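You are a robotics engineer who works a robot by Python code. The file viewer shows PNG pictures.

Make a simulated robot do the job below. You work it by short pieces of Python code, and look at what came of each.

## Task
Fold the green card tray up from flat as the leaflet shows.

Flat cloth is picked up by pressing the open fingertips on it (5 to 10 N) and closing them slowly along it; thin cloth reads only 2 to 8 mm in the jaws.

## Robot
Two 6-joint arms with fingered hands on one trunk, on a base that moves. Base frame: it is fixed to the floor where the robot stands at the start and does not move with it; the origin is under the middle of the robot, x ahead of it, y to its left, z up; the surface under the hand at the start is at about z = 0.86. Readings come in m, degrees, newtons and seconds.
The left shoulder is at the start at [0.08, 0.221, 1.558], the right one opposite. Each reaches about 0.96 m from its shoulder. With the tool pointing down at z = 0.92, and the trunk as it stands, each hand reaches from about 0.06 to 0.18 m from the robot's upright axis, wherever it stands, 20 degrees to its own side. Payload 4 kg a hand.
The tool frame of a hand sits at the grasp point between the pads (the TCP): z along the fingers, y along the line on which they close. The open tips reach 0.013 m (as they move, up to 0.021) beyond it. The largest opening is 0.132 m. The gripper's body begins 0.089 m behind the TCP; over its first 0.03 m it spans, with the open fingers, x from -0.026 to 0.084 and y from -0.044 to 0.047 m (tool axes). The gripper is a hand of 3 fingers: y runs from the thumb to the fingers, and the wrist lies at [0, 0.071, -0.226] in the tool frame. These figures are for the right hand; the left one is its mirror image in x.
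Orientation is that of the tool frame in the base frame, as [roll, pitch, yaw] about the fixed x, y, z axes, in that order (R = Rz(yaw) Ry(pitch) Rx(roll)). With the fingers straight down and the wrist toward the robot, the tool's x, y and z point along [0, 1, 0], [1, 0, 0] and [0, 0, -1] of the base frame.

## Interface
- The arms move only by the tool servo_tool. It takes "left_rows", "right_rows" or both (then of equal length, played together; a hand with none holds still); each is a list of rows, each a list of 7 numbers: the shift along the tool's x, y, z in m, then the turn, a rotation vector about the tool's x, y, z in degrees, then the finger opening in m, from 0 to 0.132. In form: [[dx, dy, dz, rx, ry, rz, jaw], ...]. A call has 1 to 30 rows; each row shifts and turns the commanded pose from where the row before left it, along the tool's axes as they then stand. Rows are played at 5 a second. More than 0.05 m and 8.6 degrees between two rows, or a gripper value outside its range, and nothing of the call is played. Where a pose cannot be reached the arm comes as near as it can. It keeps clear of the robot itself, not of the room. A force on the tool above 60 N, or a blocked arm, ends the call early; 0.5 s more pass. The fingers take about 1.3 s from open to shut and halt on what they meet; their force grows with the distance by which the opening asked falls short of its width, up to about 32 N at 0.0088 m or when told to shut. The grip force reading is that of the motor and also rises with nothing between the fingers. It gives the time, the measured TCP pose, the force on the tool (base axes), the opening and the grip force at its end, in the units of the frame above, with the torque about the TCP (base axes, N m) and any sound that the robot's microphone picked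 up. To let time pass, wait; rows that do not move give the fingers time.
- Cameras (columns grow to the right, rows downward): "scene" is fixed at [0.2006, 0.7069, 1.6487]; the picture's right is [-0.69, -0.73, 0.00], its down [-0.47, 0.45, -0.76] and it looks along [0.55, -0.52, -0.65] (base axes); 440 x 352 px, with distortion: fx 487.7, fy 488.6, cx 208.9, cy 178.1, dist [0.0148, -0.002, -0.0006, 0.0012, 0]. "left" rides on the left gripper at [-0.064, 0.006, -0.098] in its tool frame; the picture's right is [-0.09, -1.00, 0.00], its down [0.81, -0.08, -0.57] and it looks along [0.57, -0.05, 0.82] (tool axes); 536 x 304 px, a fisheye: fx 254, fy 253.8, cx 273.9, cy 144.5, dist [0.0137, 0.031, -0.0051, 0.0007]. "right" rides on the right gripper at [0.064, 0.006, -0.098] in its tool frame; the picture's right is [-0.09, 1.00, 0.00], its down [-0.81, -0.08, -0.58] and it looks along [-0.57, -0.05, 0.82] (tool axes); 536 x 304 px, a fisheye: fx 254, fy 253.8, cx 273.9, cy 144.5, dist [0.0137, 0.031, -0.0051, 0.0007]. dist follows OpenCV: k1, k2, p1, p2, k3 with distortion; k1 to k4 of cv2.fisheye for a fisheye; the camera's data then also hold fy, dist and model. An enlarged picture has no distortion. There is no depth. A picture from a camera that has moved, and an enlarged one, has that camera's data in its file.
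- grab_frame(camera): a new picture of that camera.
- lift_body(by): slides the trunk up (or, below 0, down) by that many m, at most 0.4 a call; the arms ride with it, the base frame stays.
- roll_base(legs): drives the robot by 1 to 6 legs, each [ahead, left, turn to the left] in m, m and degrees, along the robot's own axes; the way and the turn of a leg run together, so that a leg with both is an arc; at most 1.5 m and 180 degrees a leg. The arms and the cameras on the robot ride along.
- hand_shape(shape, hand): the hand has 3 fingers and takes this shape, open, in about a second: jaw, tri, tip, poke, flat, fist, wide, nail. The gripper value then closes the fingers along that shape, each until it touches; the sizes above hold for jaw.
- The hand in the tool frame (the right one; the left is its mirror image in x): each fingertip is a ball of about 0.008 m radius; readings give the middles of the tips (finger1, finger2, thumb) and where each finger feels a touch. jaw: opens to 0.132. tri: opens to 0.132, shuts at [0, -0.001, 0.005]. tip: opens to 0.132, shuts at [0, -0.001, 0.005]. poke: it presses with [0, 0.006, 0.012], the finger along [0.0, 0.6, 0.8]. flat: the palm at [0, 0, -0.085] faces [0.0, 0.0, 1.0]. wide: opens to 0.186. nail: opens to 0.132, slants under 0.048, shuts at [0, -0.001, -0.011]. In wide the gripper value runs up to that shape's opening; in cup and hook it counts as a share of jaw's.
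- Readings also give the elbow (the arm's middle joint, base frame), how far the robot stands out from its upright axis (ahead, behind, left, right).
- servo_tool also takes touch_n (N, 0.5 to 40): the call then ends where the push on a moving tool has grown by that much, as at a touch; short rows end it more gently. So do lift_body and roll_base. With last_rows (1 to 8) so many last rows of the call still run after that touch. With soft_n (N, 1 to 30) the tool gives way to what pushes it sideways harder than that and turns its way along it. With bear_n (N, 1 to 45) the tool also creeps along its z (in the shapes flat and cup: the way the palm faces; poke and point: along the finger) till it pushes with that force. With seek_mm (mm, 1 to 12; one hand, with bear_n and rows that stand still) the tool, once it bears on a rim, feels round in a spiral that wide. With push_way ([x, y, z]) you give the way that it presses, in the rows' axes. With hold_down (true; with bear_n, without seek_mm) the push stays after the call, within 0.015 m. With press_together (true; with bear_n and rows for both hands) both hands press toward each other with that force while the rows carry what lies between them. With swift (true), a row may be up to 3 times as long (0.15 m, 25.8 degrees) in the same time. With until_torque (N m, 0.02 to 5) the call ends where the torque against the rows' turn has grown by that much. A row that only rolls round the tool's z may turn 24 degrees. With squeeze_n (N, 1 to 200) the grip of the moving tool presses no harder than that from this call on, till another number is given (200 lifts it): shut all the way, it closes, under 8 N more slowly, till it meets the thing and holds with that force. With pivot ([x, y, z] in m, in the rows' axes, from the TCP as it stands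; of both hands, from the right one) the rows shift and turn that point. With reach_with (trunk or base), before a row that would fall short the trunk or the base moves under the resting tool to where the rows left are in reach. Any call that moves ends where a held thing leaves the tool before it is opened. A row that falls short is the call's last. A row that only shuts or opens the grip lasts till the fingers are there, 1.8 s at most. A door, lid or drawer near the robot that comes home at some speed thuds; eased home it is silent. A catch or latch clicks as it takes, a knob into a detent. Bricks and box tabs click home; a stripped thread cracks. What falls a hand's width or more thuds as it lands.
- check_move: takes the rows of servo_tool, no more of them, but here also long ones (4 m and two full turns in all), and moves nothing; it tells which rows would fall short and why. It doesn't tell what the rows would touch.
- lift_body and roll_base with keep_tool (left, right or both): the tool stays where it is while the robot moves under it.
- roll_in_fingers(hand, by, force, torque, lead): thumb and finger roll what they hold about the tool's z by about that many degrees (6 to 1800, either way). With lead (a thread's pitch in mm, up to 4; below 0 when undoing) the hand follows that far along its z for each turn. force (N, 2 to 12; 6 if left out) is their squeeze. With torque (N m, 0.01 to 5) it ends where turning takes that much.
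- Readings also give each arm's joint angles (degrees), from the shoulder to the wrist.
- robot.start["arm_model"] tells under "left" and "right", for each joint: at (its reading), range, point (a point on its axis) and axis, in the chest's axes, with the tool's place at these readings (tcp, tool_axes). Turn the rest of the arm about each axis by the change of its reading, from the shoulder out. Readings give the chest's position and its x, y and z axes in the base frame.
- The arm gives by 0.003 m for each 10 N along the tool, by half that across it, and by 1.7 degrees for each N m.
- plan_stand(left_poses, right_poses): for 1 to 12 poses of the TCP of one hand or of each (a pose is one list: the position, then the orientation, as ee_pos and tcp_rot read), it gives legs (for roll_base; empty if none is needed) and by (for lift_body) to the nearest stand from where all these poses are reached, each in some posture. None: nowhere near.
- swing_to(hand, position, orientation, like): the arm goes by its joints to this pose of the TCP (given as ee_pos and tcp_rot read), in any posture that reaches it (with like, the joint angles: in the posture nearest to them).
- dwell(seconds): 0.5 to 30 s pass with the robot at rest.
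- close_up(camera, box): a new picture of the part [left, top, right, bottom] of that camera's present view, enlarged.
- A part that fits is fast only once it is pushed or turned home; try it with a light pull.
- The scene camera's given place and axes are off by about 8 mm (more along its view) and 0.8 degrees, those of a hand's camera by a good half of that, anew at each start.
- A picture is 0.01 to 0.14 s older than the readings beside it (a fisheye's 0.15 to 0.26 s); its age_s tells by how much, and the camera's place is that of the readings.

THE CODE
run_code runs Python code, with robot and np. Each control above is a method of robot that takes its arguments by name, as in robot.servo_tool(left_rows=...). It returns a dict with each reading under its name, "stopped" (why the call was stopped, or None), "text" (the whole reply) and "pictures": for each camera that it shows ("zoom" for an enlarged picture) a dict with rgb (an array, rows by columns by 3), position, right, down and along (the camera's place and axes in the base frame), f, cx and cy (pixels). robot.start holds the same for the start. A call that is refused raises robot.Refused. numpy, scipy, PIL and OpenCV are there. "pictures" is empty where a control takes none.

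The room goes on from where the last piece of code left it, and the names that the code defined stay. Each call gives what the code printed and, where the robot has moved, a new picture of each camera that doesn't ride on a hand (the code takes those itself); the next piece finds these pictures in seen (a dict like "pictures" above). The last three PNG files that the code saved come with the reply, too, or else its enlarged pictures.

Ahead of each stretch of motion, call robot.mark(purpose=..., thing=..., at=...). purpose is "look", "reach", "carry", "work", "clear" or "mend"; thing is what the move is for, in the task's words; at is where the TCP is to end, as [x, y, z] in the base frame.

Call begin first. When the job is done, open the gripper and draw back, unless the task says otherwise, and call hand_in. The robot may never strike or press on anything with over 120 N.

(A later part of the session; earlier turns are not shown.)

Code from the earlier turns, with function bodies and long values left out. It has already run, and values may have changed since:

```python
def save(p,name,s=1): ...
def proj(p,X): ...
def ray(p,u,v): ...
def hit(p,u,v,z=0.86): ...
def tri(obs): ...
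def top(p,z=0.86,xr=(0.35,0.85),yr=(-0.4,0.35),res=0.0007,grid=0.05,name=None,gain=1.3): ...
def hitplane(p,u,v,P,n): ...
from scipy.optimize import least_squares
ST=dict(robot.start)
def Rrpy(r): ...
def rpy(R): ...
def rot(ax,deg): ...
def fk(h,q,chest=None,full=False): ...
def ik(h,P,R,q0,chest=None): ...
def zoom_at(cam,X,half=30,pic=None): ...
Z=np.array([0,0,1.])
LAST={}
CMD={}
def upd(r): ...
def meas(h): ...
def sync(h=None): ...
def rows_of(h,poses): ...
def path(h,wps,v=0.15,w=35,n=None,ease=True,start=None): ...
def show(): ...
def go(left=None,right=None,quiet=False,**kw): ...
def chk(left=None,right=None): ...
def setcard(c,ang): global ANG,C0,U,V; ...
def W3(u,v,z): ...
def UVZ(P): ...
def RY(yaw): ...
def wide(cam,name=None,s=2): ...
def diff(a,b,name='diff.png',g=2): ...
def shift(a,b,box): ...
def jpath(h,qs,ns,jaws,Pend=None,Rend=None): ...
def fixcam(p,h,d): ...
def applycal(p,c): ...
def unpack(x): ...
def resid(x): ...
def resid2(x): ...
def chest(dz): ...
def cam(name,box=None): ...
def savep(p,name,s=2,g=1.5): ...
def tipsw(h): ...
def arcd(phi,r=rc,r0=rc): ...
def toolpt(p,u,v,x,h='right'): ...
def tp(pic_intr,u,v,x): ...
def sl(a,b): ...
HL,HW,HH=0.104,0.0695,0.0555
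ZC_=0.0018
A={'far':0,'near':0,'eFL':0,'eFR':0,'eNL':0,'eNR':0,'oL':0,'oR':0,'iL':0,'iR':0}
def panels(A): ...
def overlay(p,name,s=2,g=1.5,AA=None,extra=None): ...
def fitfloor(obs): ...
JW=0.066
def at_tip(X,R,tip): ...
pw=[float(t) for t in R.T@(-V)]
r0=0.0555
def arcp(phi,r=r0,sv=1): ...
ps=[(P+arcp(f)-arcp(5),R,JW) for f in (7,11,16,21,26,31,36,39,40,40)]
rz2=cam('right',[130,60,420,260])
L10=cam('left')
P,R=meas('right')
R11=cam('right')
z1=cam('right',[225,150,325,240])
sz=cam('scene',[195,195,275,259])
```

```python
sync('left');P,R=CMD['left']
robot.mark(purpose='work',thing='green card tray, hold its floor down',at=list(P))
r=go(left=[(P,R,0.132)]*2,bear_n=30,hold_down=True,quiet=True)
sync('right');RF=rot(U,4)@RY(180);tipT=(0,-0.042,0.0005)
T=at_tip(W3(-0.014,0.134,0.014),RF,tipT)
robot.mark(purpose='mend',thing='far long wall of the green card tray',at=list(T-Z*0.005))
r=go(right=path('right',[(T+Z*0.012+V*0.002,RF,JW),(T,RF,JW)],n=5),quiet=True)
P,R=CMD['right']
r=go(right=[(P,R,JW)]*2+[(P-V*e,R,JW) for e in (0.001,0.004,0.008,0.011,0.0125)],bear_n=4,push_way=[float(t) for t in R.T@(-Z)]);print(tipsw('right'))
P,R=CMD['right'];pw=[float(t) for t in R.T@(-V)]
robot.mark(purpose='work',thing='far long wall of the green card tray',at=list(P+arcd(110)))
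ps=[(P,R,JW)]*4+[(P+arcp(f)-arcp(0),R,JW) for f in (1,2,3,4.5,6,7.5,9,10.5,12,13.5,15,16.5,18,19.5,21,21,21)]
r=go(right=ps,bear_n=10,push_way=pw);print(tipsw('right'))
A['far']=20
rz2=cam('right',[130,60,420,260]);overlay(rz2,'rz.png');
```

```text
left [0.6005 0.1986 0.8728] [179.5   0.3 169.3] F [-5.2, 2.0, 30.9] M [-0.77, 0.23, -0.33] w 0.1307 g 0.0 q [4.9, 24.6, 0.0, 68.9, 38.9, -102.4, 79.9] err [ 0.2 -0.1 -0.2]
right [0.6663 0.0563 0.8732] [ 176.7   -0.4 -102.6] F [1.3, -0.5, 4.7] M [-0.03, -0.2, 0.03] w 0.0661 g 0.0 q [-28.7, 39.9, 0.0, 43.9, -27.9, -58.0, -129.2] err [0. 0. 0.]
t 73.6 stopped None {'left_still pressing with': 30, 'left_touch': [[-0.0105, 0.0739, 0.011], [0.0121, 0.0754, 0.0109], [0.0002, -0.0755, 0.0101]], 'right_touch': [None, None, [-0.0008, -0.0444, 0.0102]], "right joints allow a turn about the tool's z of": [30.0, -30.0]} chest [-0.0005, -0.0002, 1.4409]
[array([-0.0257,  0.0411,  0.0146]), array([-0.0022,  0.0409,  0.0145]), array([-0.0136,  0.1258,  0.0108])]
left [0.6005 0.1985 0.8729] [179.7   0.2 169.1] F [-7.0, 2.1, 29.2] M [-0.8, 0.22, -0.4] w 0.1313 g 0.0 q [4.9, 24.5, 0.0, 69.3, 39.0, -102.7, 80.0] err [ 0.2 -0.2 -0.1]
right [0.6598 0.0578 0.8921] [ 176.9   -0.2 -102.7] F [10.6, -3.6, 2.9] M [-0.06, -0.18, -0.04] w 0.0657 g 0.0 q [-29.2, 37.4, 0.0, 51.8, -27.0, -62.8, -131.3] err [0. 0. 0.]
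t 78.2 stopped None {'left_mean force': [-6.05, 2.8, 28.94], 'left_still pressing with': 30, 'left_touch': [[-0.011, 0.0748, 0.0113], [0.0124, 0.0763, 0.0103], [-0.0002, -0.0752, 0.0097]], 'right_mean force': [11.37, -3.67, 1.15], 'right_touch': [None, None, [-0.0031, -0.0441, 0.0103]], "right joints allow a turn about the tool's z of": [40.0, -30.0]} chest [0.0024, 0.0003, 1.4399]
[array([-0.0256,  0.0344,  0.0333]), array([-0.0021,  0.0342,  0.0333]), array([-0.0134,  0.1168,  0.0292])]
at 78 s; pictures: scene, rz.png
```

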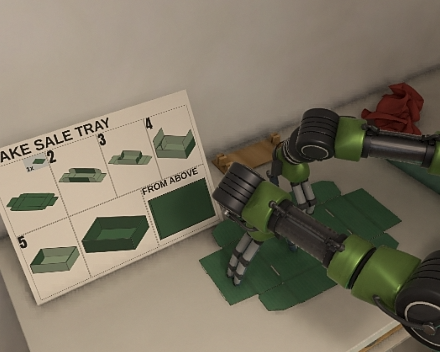

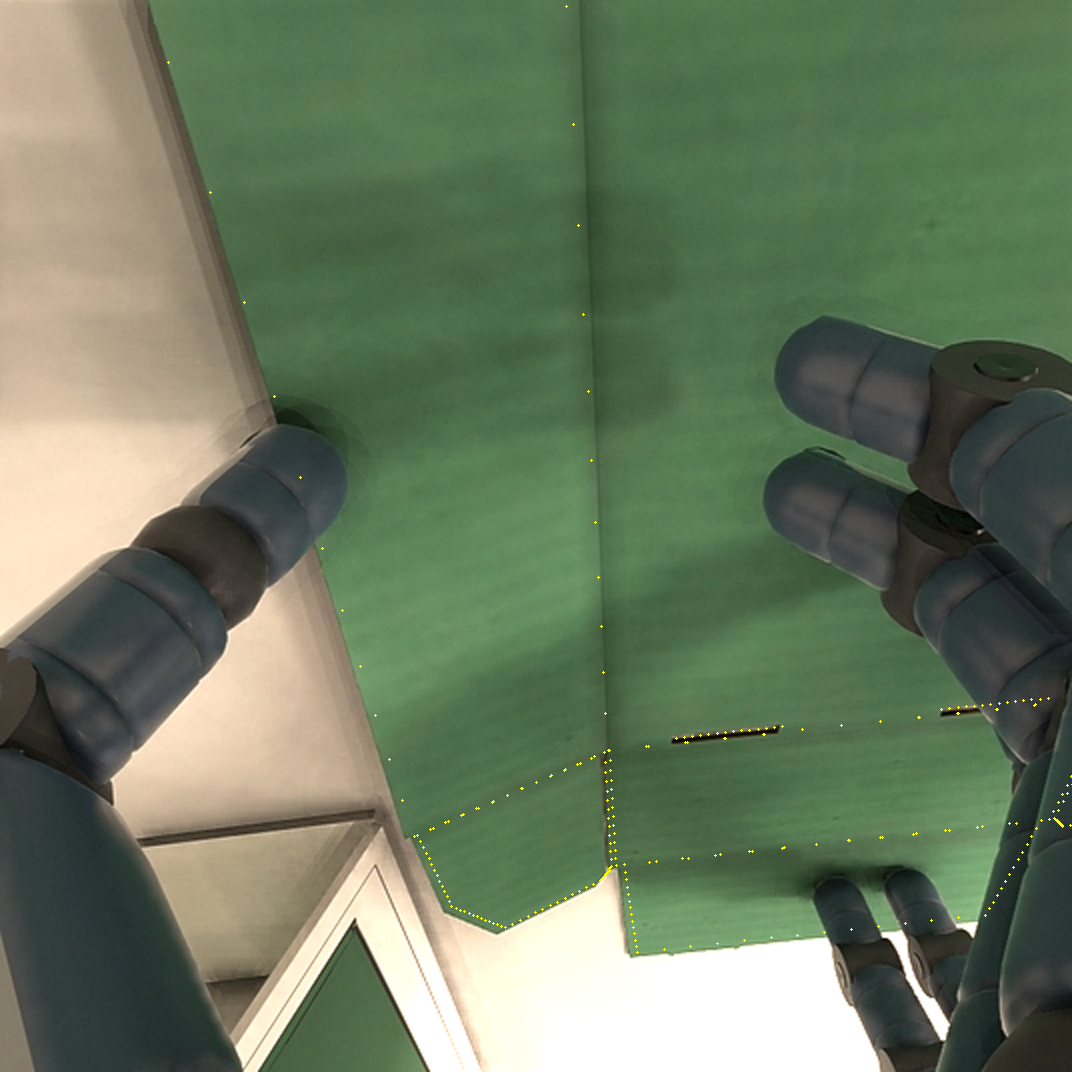

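```python
P,R=CMD['right']
ps=[(P+arcp(f)-arcp(21),R,JW) for f in (22.5,24.5,27,29.5,32,34.5,37,39.5,42,44.5,46.5,48,48,48)]
r=go(right=ps,bear_n=10,push_way=pw);print(tipsw('right'))
A['far']=48
rz2=cam('right',[130,60,420,260]);overlay(rz2,'rz.png');
```

```text
left [0.6005 0.1982 0.8731] [1.794e+02 1.000e-01 1.693e+02] F [-4.3, 0.7, 27.6] M [-0.74, 0.23, -0.32] w 0.1313 g 0.1 q [4.8, 24.6, 0.0, 69.0, 38.8, -102.5, 80.0] err [ 0.2 -0.5  0.1]
right [0.641  0.0626 0.912 ] [ 176.    -0.4 -102.6] F [-0.2, 0.6, -0.9] M [0.02, 0.0, 0.08] w 0.0657 g 0.1 q [-30.3, 34.4, 0.0, 60.2, -25.8, -68.8, -133.3] err [0. 0. 0.]
t 81.6 stopped None {'left_mean force': [-4.91, 1.5, 28.6], 'left_still pressing with': 30, 'left_touch': [[-0.0117, 0.0737, 0.0111], [0.0123, 0.0734, 0.0114], [0.0001, -0.0759, 0.0104]], 'right_mean force': [-0.01, -0.11, 0.22], "right joints allow a turn about the tool's z of": [60.0, -30.0]} chest [0.0004, 0.0006, 1.4412]
[array([-0.0252,  0.015 ,  0.0539]), array([-0.0017,  0.0148,  0.0538]), array([-0.0135,  0.0985,  0.049 ])]
at 82 s; pictures: scene, rz.png
```

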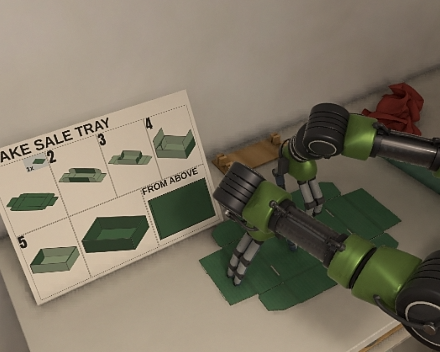

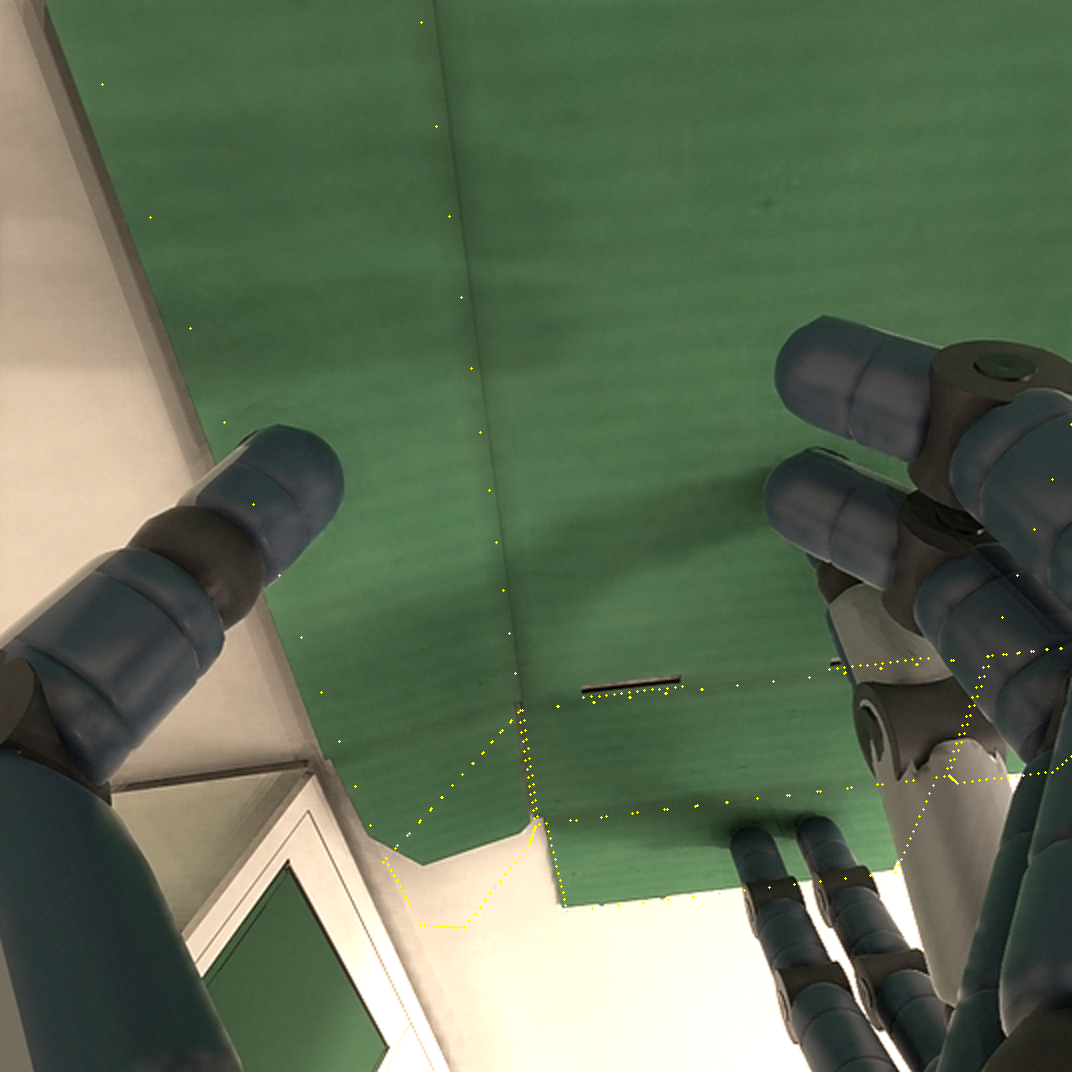

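```python
R11=cam('right');A['far']=13
overlay(R11,'r.png')
def fitangle(key,obs,lo=-10,hi=190):
    # obs: (pic,u,v,scale,panel,index)
    def f(x):
        AA=dict(A);AA[key]=x[0];pn=panels(AA)
        return np.concatenate([((proj(p,pn[k][i])[0]+0.5)*s-0.5-[u,v]) for p,u,v,s,k,i in obs])
    s=least_squares(f,[A[key]]);A[key]=float(s.x[0]);print(key,round(A[key],1),s.fun.round(1))
fitfloor([(rz2,518,702,2,(HL,HW)),(rz2,582,690,2,(0.1016,0.0508)),(rz2,680,679,2,(0.1016,0.0217)),(R11,515,329,2,(-HL,HW))][:3]+[(rz2,437,20,2,(-0.068,HW))][:0]) if False else None
fitangle('far',[(rz2,326,760,2,'far',1),(rz2,424,866,2,'eFL',3),(rz2,370,836,2,'eFL',4)])
overlay(rz2,'rz.png');
```

```text
far 10.5 [ 4.3  1.5  4.  -1.3  2.3 -1.6]
at 82 s; pictures: r.png, rz.png
```

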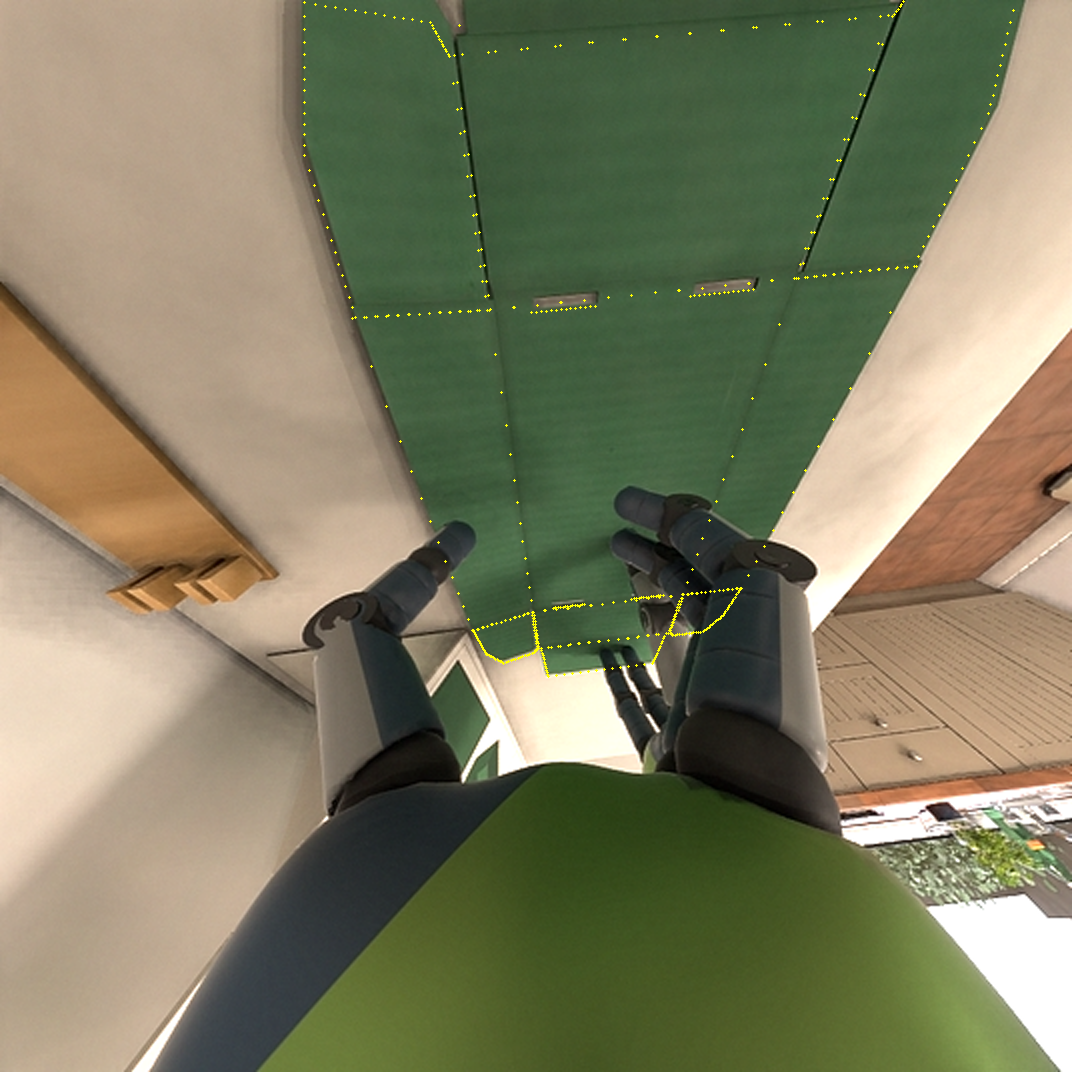

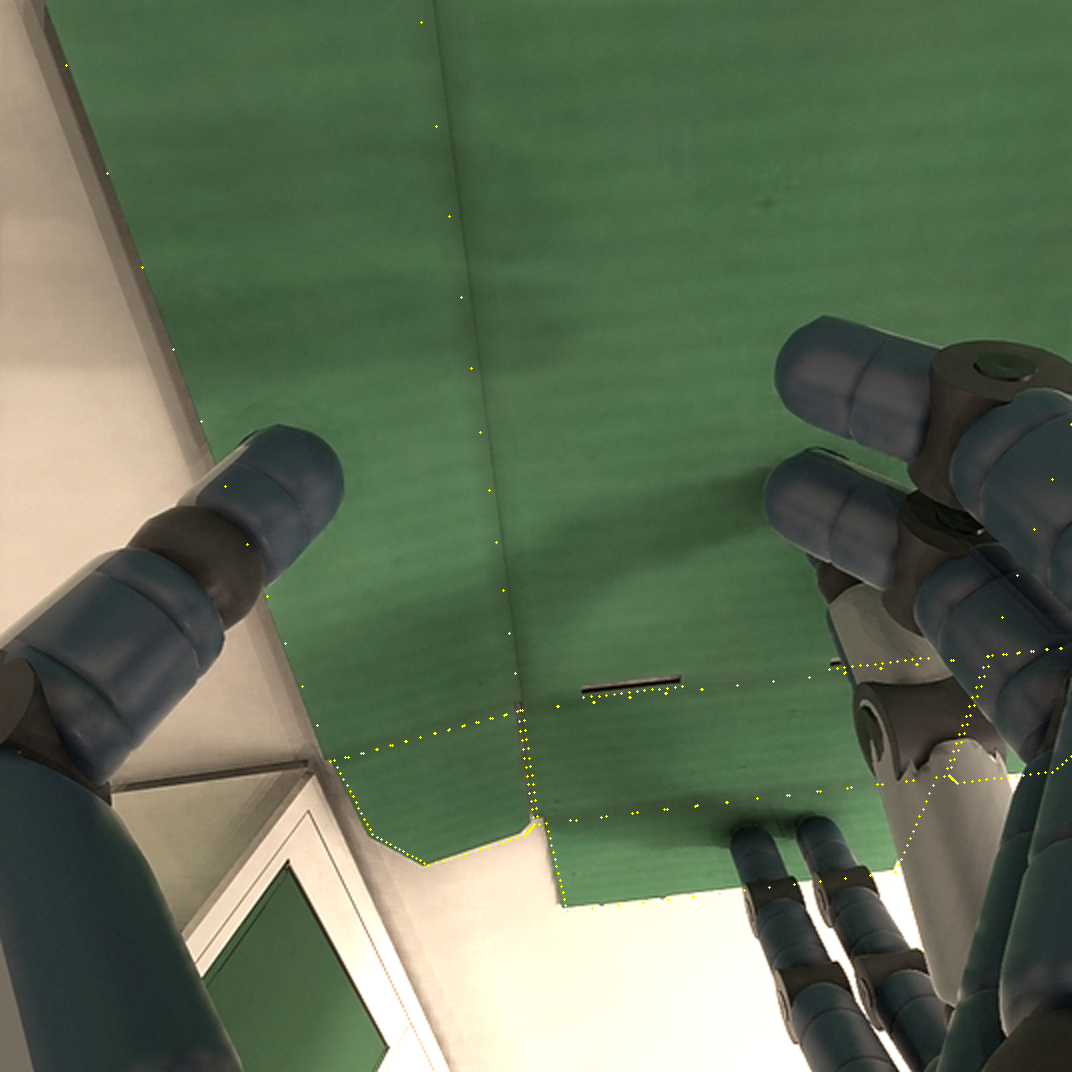

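```python
fitfloor([(rz2,518,702,2,(HL,HW)),(rz2,582,690,2,(0.1016,0.0508)),(rz2,680,679,2,(0.1016,0.0217)),(R11,488,297,2,(-HL,HW)),(R11,803,270,2,(-HL,-HW))])
sync('right');RF=rot(U,4)@RY(180);JW=0.077;tipT=(0,-0.0475,0.0035)
uu=-0.022
def ball(phi,rho=0.047,d=0.009): 
    a=np.radians(phi);return HW+rho*np.cos(a)+d*np.sin(a),ZC_+rho*np.sin(a)-d*np.cos(a)
def TP(v,z): return at_tip(W3(uu,v,z),RF,tipT)
robot.mark(purpose='mend',thing='far long wall of the green card tray',at=list(TP(0.137,0.009)))
ps=path('right',[(TP(0.134,0.036),RF,JW),(TP(0.138,0.016),RF,JW)],n=5)+[(TP(0.138,z),RF,JW) for z in(0.013,0.011,0.0095,0.008,0.0065,0.005)]
r=go(right=ps[:5],quiet=True)
r=go(right=ps[5:],touch_n=1.5);print(ST['right_fingertips'],tipsw('right'))
rz2=cam('right',[130,60,420,260]);A['far']=12;overlay(rz2,'rz.png');
```

```text
card [0.5878 0.0855 0.    ] -13.39 [ 0.1 -0.   0.2 -0.3 -0.3 -0.1 -0.8  0.6  0.8 -0.2]
left [0.6007 0.1982 0.873 ] [179.5   0.3 169.2] F [-4.9, 0.8, 30.2] M [-0.81, 0.22, -0.31] w 0.1316 g 0.1 q [4.9, 24.6, 0.0, 68.9, 39.0, -102.4, 79.9] err [ 0.4 -0.5  0. ]
right [0.6691 0.0421 0.8778] [ 176.1    0.2 -103.5] F [0.0, -0.3, -0.3] M [0.0, 0.02, 0.0] w 0.0765 g 0.2 q [-27.2, 38.8, 0.0, 46.8, -26.2, -59.4, -131.1] err [0. 0. 0.]
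t 84.3 stopped stopped in row 4 (right hand): the force on the tool changed by as much as was asked; the commanded pose now lies on the row's line, as far along as the tool got {'left_still pressing with': 30, 'left_touch': [[-0.011, 0.0745, 0.011], [0.012, 0.0733, 0.0114], [0.0005, -0.0743, 0.0097]], "right joints allow a turn about the tool's z of": [30.0, -30.0], 'stopped in row 4 (right hand)': "the force on the tool changed by as much as was asked; the commanded pose now lies on the row's line, as far along as the tool got"} chest [0.0002, 0.0006, 1.4412]
[[0.0127, 0.046, 0.0048], [-0.0117, 0.0466, 0.0053], [0.0004, -0.0471, 0.004]] [array([-0.036 ,  0.0429,  0.0161]), array([-0.0116,  0.0423,  0.0157]), array([-0.0239,  0.1358,  0.0106])]
at 84 s; pictures: scene, rz.png
```

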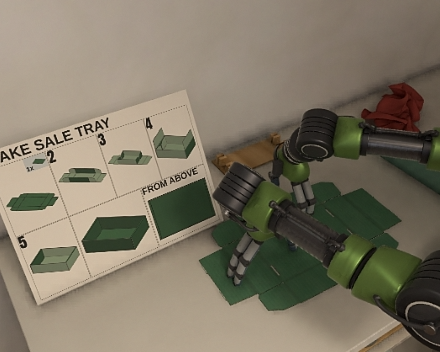

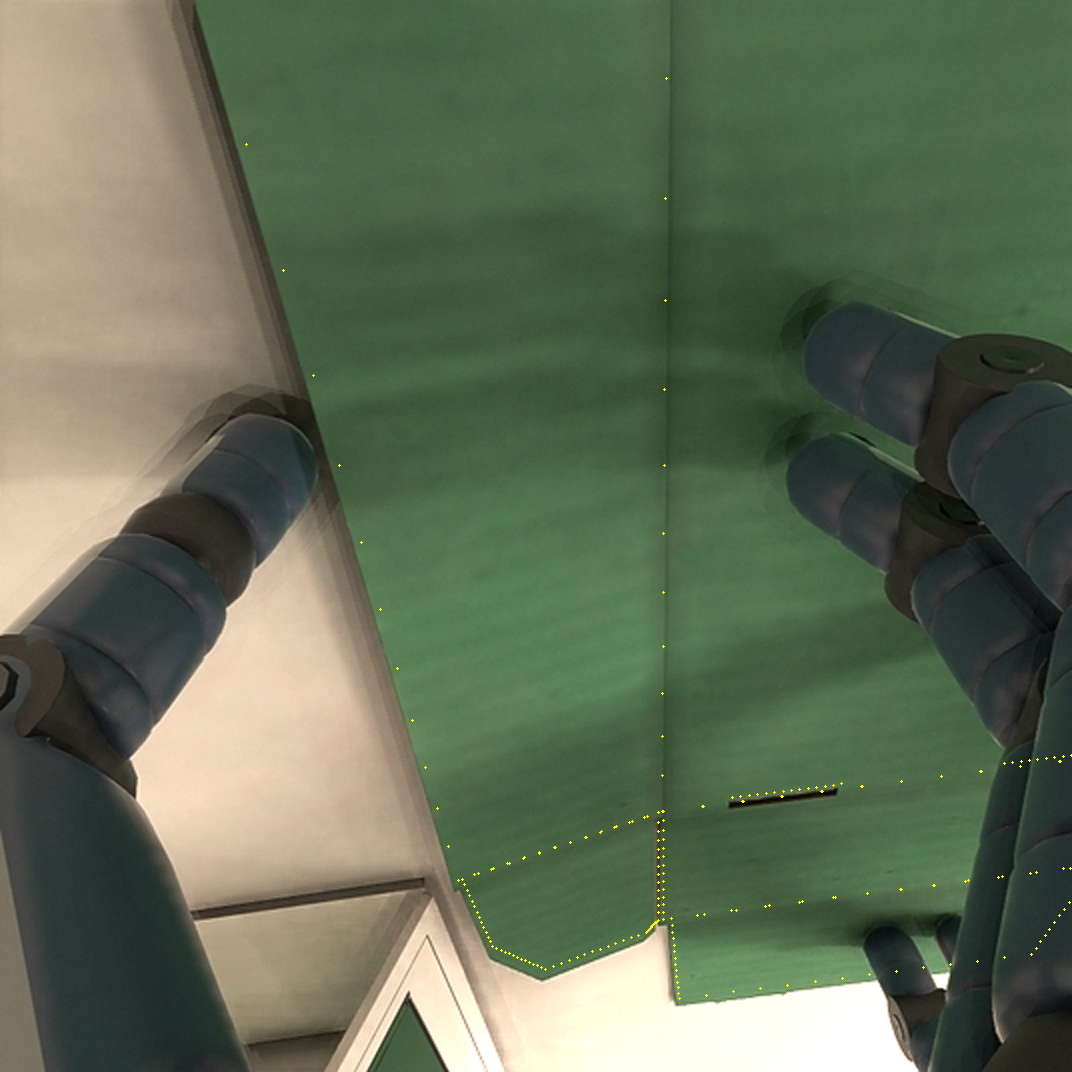

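```python
sync('right')
P,R=meas('right');tipT=(0,-0.0475,0.004)
robot.mark(purpose='work',thing='far long wall of the green card tray',at=list(TP(*ball(118))))
wp=[(0.133,0.0088),(0.130,0.0085),(0.128,0.0088),(0.127,0.011),(0.126,0.015),(0.1245,0.020),(0.1205,0.027),(0.1145,0.034),(0.107,0.040),(0.103,0.042)]
r=go(right=[(TP(v,z),RF,JW) for v,z in wp]+[(TP(*wp[-1]),RF,JW)]*2);print(tipsw('right'))
A['far']=60
rz2=cam('right',[130,60,420,260]);overlay(rz2,'rz.png');
```

```text
left [0.6008 0.1982 0.873 ] [179.4   0.3 169.2] F [-5.4, 1.3, 31.2] M [-0.72, 0.22, -0.35] w 0.1316 g 0.1 q [4.8, 24.6, 0.0, 69.0, 38.9, -102.4, 80.0] err [ 0.5 -0.5  0. ]
right [0.6377 0.0526 0.9086] [ 176.    -0.2 -103.4] F [2.5, -0.3, 0.2] M [0.02, -0.02, -0.01] w 0.076 g 0.0 q [-29.5, 33.1, 0.0, 61.9, -25.5, -69.2, -133.5] err [ 0.6  1.4 -0.7]
t 87.3 stopped None {'left_mean force': [-5.27, 1.57, 30.86], 'left_still pressing with': 30, 'left_touch': [[-0.0106, 0.0742, 0.0114], [0.0123, 0.0765, 0.0107], [-0.0004, -0.0766, 0.0103]], 'right_mean force': [2.97, -0.97, 0.53], 'right_touch': [None, None, [-0.0004, -0.0399, -0.0029]], "right joints allow a turn about the tool's z of": [60.0, -30.0]} chest [0.0004, 0.0004, 1.4412]
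[array([-0.0332,  0.0099,  0.0471]), array([-0.0088,  0.0093,  0.0465]), array([-0.0205,  0.1017,  0.0409])]
at 87 s; pictures: scene, rz.png
```

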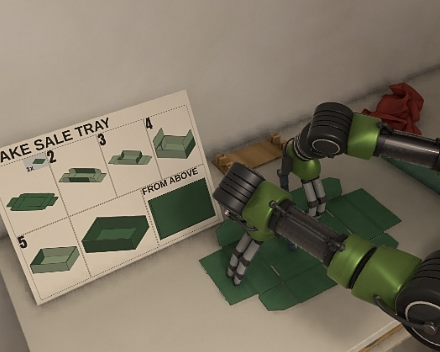

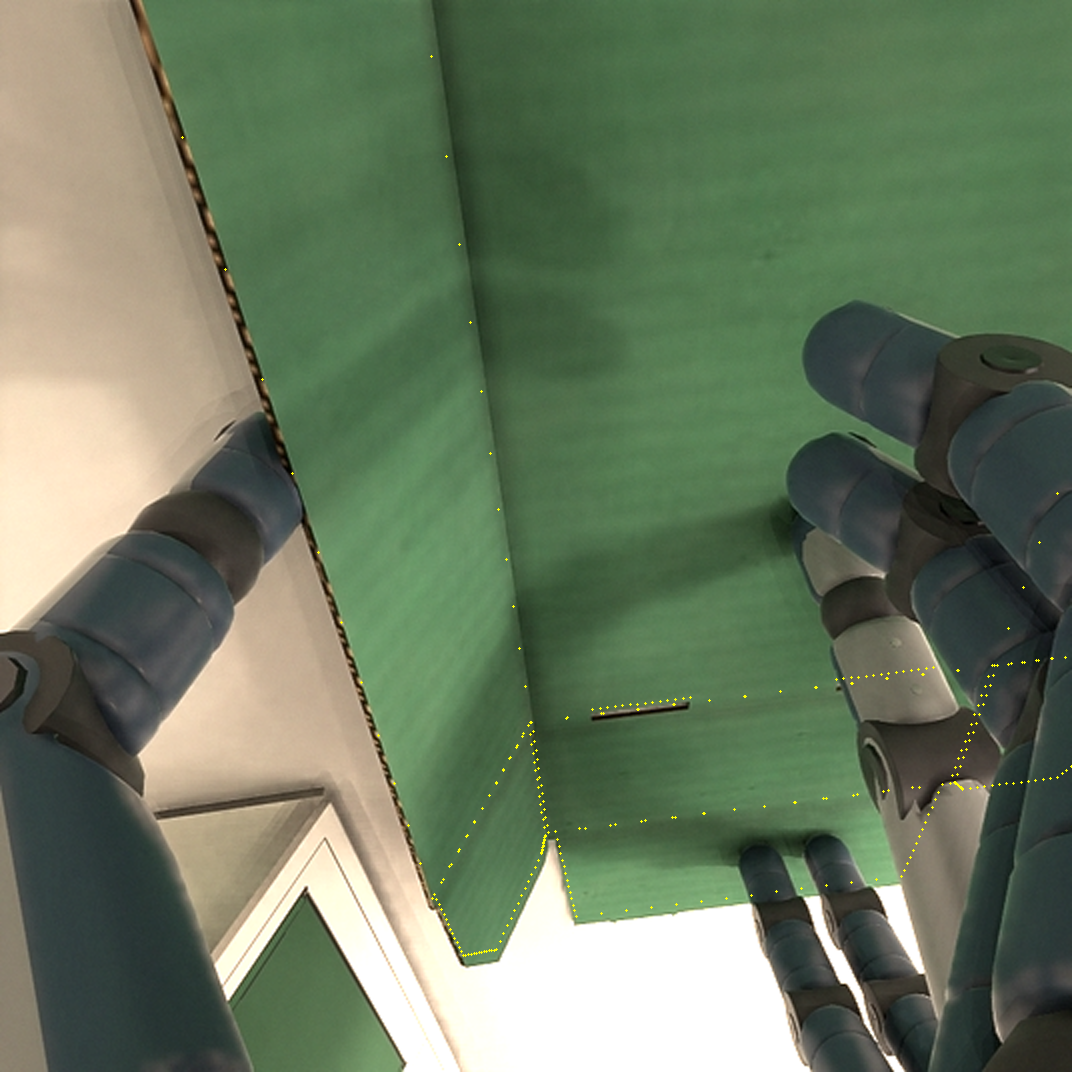

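```python
r=go(right=[(TP(*ball(f)),RF,JW) for f in (67,77,88,99,109,116,118,118,118)]);print(tipsw('right'))
A['far']=118
rz2=cam('right',[130,60,420,260]);overlay(rz2,'rz0.png')
robot.mark(purpose='clear',thing='far long wall of the green card tray',at=list(TP(*ball(72))))
r=go(right=[(TP(*ball(f)),RF,JW) for f in (112,102,92,82,75,72)]);print(tipsw('right'))
A['far']=85
rz3=cam('right',[130,60,420,260]);overlay(rz3,'rz.png')
R12=cam('right');overlay(R12,'r.png');
```

```text
left [0.6013 0.1986 0.873 ] [179.5   0.3 169.3] F [-4.6, 1.3, 31.2] M [-0.82, 0.18, -0.31] w 0.1316 g 0.0 q [4.9, 24.7, 0.0, 68.8, 39.0, -102.4, 79.9] err [ 1.  -0.1  0. ]
right [0.5929 0.0617 0.9143] [ 1.760e+02 -1.000e-01 -1.035e+02] F [2.1, -0.2, 0.3] M [-0.02, -0.05, 0.0] w 0.0768 g 0.1 q [-32.8, 27.0, 0.0, 72.8, -26.2, -74.9, -132.6] err [ 2.1 -0.5 -0.5]
t 89.2 stopped None {'left_mean force': [-5.55, 1.7, 30.8], 'left_still pressing with': 30, 'left_touch': [[-0.0105, 0.0748, 0.0108], [0.0122, 0.0758, 0.0107], [0.0001, -0.0749, 0.0097]], 'right_mean force': [2.29, -1.03, 0.25], 'right_touch': [None, None, [0.0004, -0.0405, 0.0082]], "right joints allow a turn about the tool's z of": [100.0, -30.0]} chest [0.0002, 0.0006, 1.4412]
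[array([-0.0346, -0.0358,  0.0527]), array([-0.0102, -0.0364,  0.0522]), array([-0.0225,  0.0577,  0.0471])]
left [0.6013 0.1985 0.8729] [1.794e+02 1.000e-01 1.694e+02] F [-3.8, 2.2, 31.0] M [-0.84, 0.22, -0.34] w 0.1313 g 0.1 q [4.8, 24.7, 0.0, 68.9, 38.8, -102.4, 80.0] err [ 1.  -0.2 -0.1]
right [0.6282 0.0542 0.9105] [ 175.9   -0.2 -103.5] F [0.8, -0.1, -0.2] M [-0.01, 0.04, 0.02] w 0.0765 g 0.0 q [-30.2, 31.7, 0.0, 64.7, -25.5, -70.8, -133.4] err [ 1.2  0.6 -0.5]
t 90.8 stopped None {'left_still pressing with': 30, 'left_touch': [[-0.0106, 0.0743, 0.011], [0.0124, 0.0751, 0.0104], [0.0002, -0.0763, 0.01]], 'right_touch': [None, None, [0.0007, -0.0408, -0.0045]], "right joints allow a turn about the tool's z of": [70.0, -30.0]} chest [0.0002, 0.0006, 1.4412]
[array([-0.0337,  0.0003,  0.049 ]), array([-0.0093, -0.0003,  0.0485]), array([-0.0216,  0.0937,  0.0432])]
at 91 s; pictures: scene, rz0.png, rz.png, r.png
```

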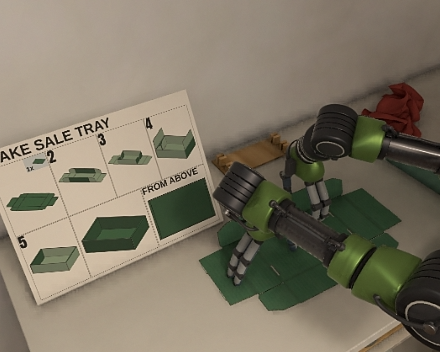

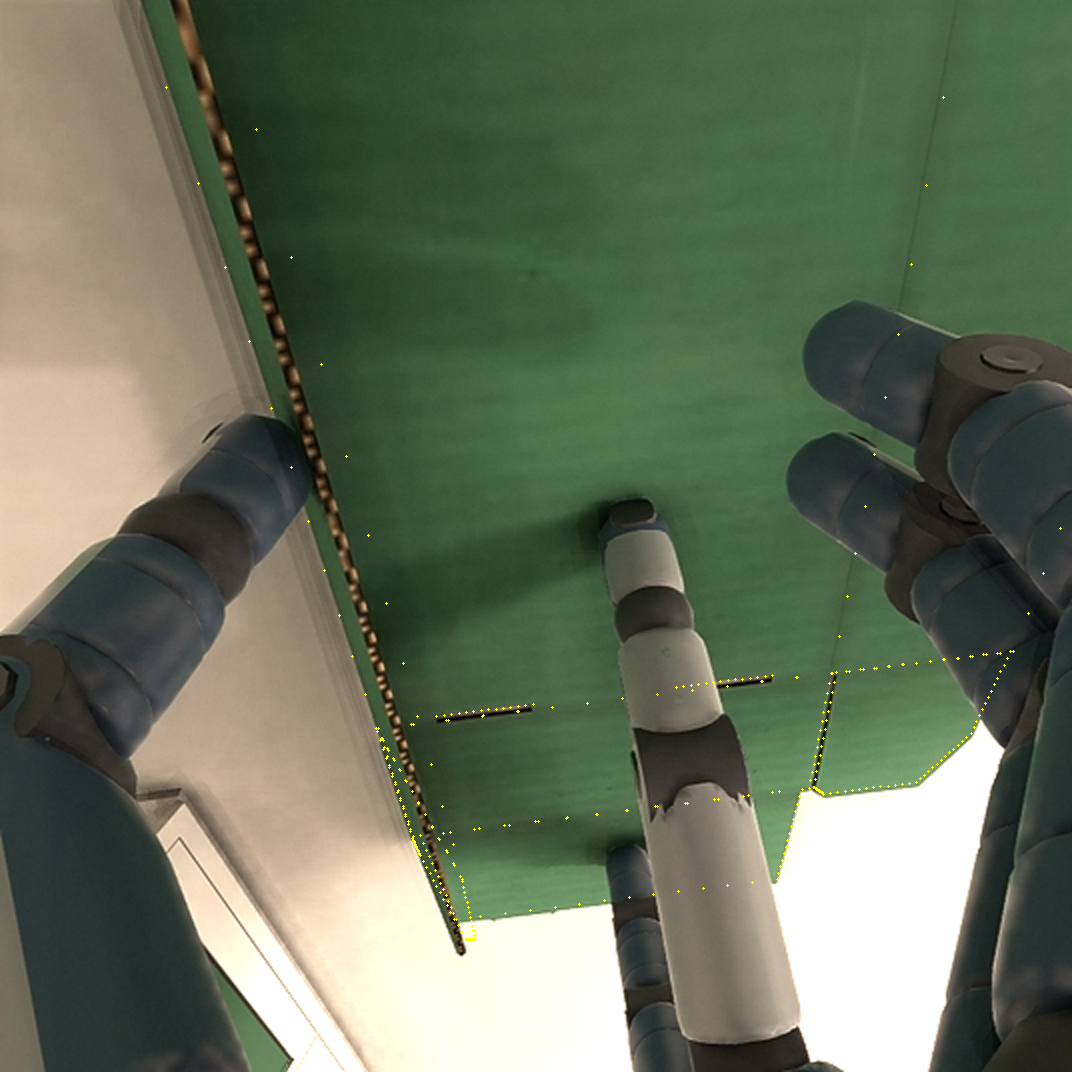

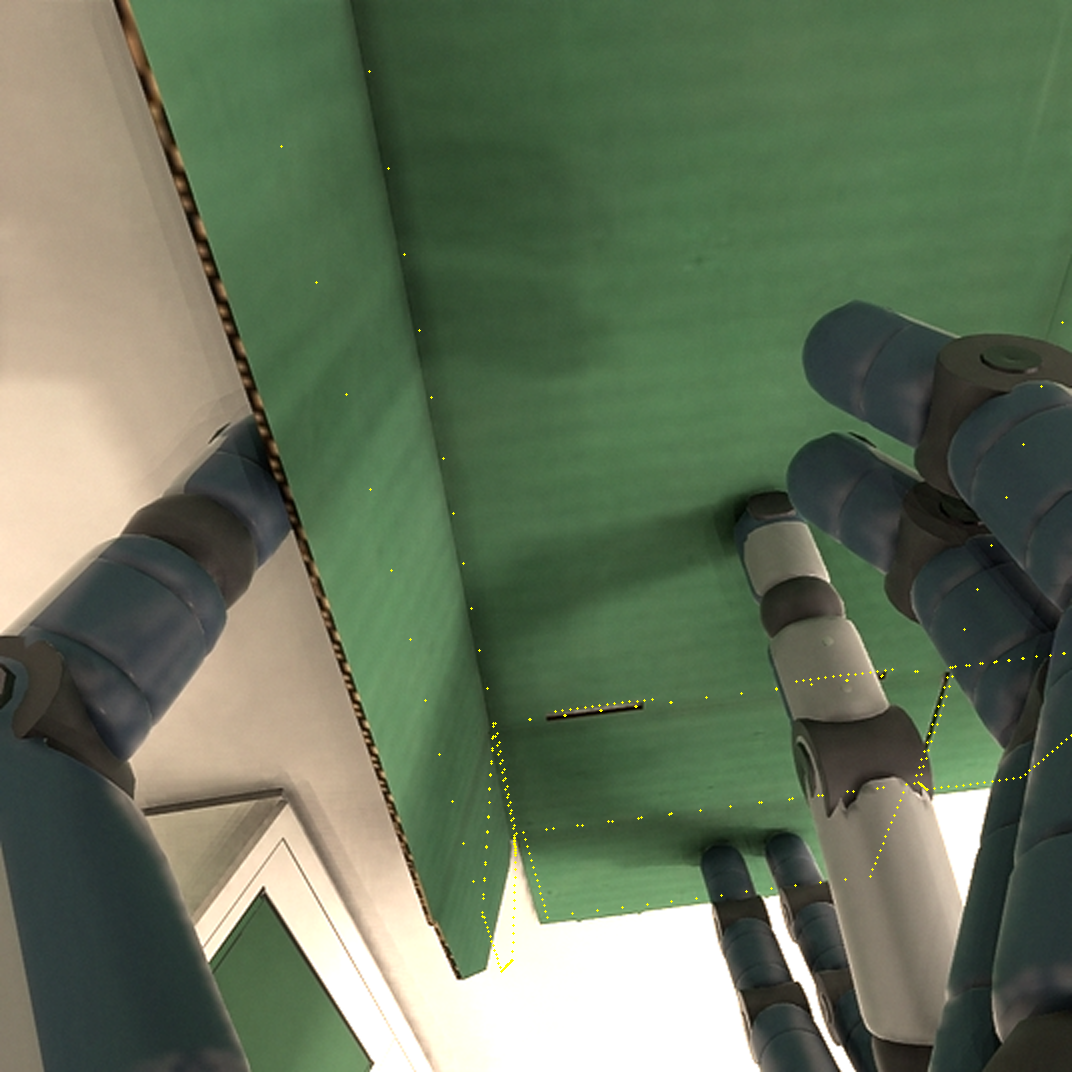

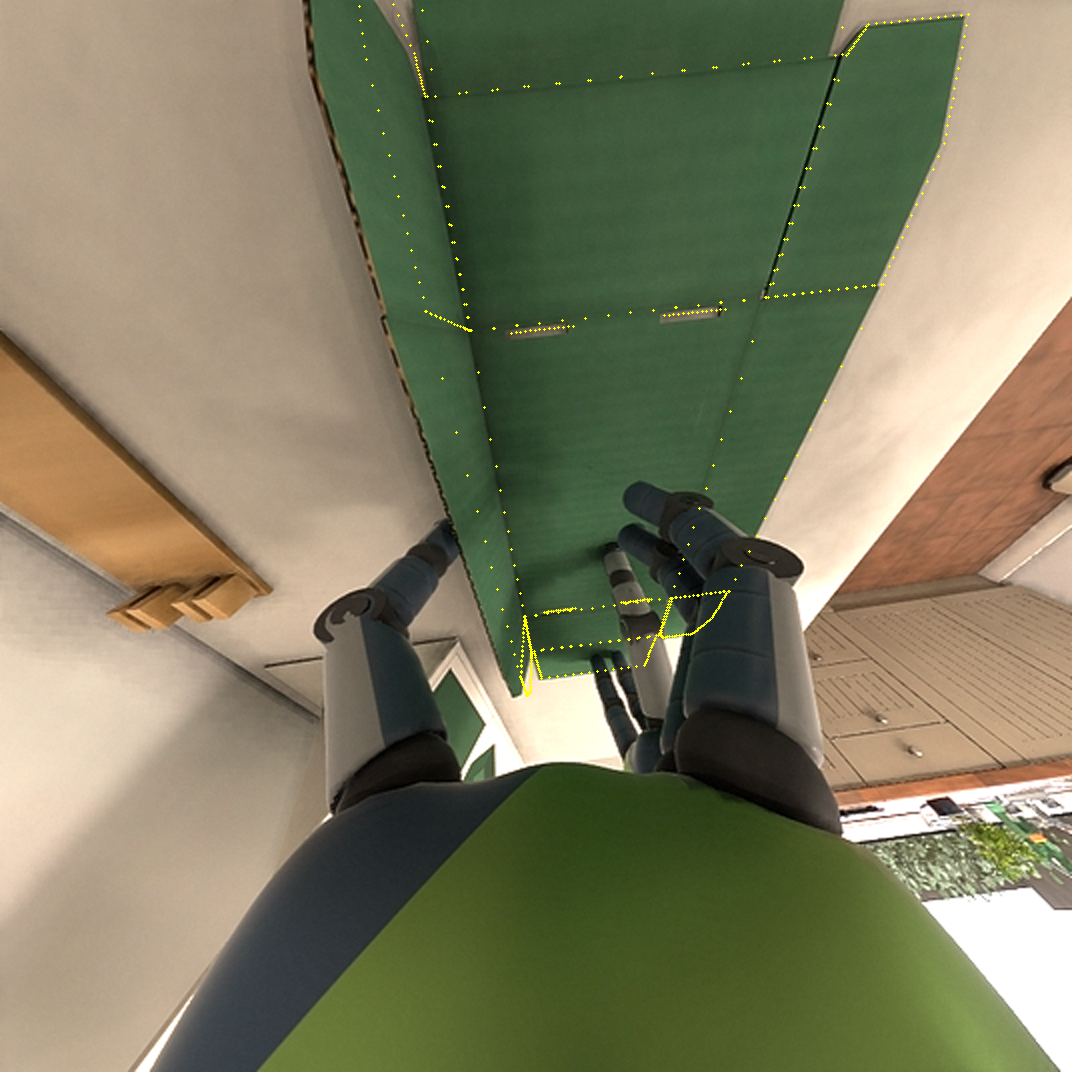

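```python
r=robot.dwell(seconds=1.0);upd(r);print({k:v for k,v in r.items() if 'force' in k or 'touch' in k})
def fitedge(key,obs,panel=None,e=(1,2)):
    # picture points lying on one edge of a panel
    def f(x):
        AA=dict(A);AA[key]=x[0];pn=panels(AA)[panel or key];out=[]
        for p,u,v,s in obs:
            d=ray(p,(u+0.5)/s-0.5,(v+0.5)/s-0.5);a,b=pn[e[0]],pn[e[1]];n=np.cross(d,b-a);out.append(1000*(a-p['position'])@n/np.linalg.norm(n))
        return np.array(out)
    s=least_squares(f,[A[key]]);A[key]=float(s.x[0]);print(key,round(A[key],1),s.fun.round(1))
fitfloor([(R12,468,331,2,(-HL,HW)),(R12,765,297,2,(-HL,-HW)),(rz3,547,718,2,(0.1016,0.0508)),(rz3,642,707,2,(0.1016,0.0217)),(rz3,946,677,2,(HL,-HW))])
A['far']=113;fitedge('far',[(rz2,188,2,2),(rz2,316,440,2),(rz2,418,800,2)])
A['far']=71;fitedge('far',[(rz3,131,2,2),(rz3,296,520,2),(rz3,412,860,2)])
```

```text
{'left_contact_force': [-5.0, 1.5, 31.1], 'left_mean force': [-5.06, 1.74, 30.96], 'left_finger_force': 0.1, 'left_touch': [[-0.011, 0.0754, 0.0108], [0.0125, 0.0757, 0.0113], [0.0, -0.075, 0.0104]], 'right_contact_force': [0.4, -0.4, -0.3], 'right_mean force': [0.42, -0.39, -0.44], 'right_finger_force': 0.1, 'right_touch': [None, None, [0.0002, -0.0407, -0.0037]]}
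card [0.5897 0.0872 0.    ] -13.72 [ 0.3  1.6  0.8  2.6 -0.7 -1.  -1.1 -1.   0.7 -2.1]
far 115.2 [-0.1 -0.2  0.3]
far 73.3 [-0.1  0.4 -0.3]
at 92 s; pictures: scene
```

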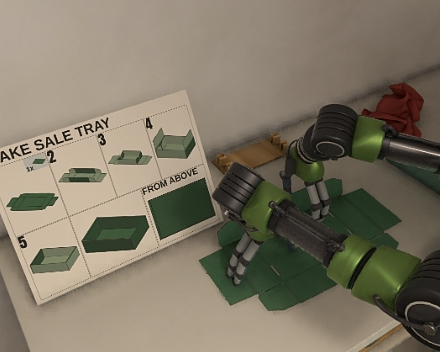

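```python
robot.mark(purpose='work',thing='far long wall of the green card tray',at=list(TP(*ball(142))))
r=go(right=[(TP(*ball(f)),RF,JW) for f in (80,94,108,121,132,139,142,142,142,142)]);print(tipsw('right'))
A['far']=140
rz2=cam('right',[130,60,420,260]);overlay(rz2,'rz0.png')
robot.mark(purpose='clear',thing='far long wall of the green card tray',at=list(TP(*ball(70))))
r=go(right=[(TP(*ball(f)),RF,JW) for f in (136,122,106,90,77,70)]);print(tipsw('right'))
A['far']=85
rz3=cam('right',[130,60,420,260]);overlay(rz3,'rz.png');
```

```text
left [0.6014 0.1983 0.8731] [179.4   0.2 169.4] F [-5.9, 1.3, 31.6] M [-0.78, 0.27, -0.3] w 0.1318 g 0.1 q [4.8, 24.7, 0.0, 68.8, 38.8, -102.4, 80.0] err [ 1.1 -0.4  0.1]
right [0.5765 0.069  0.9065] [ 1.760e+02 -1.000e-01 -1.035e+02] F [1.6, -0.6, 0.9] M [-0.02, -0.05, 0.01] w 0.0759 g 0.1 q [-34.3, 25.1, 0.0, 74.4, -26.8, -75.3, -131.0] err [0.9 1.2 1.4]
t 93.9 stopped None {'left_mean force': [-4.92, 1.08, 31.0], 'left_still pressing with': 30, 'left_touch': [[-0.011, 0.0745, 0.0117], [0.0118, 0.0749, 0.0103], [0.0001, -0.0759, 0.01]], 'right_mean force': [1.75, -0.81, 0.36], 'right_touch': [None, None, [-0.0007, -0.0423, 0.0095]], "right joints allow a turn about the tool's z of": [110.0, -30.0]} chest [0.0, 0.0004, 1.4412]
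[array([-0.0337, -0.0547,  0.0449]), array([-0.0093, -0.0554,  0.0444]), array([-0.0211,  0.0387,  0.0393])]
left [0.6014 0.1984 0.8729] [179.5   0.3 169.4] F [-4.7, 1.4, 30.9] M [-0.85, 0.21, -0.28] w 0.1317 g 0.1 q [4.9, 24.7, 0.0, 68.9, 39.0, -102.3, 80.0] err [ 1.1 -0.3 -0.1]
right [0.6309 0.0556 0.9096] [ 175.9   -0.2 -103.5] F [-0.7, -0.1, -0.4] M [-0.02, -0.01, -0.01] w 0.0771 g 0.0 q [-30.2, 32.2, 0.0, 63.6, -25.5, -70.3, -133.2] err [ 0.9  1.1 -0.6]
t 95.6 stopped None {'left_still pressing with': 30, 'left_touch': [[-0.0108, 0.0742, 0.0111], [0.0118, 0.0756, 0.0113], [0.0, -0.0757, 0.0101]], "right joints allow a turn about the tool's z of": [70.0, -30.0]} chest [0.0003, 0.0006, 1.4412]
[array([-0.0338,  0.0013,  0.0481]), array([-0.0095,  0.0006,  0.0476]), array([-0.0212,  0.0947,  0.0423])]
at 96 s; pictures: scene, rz0.png, rz.png
```

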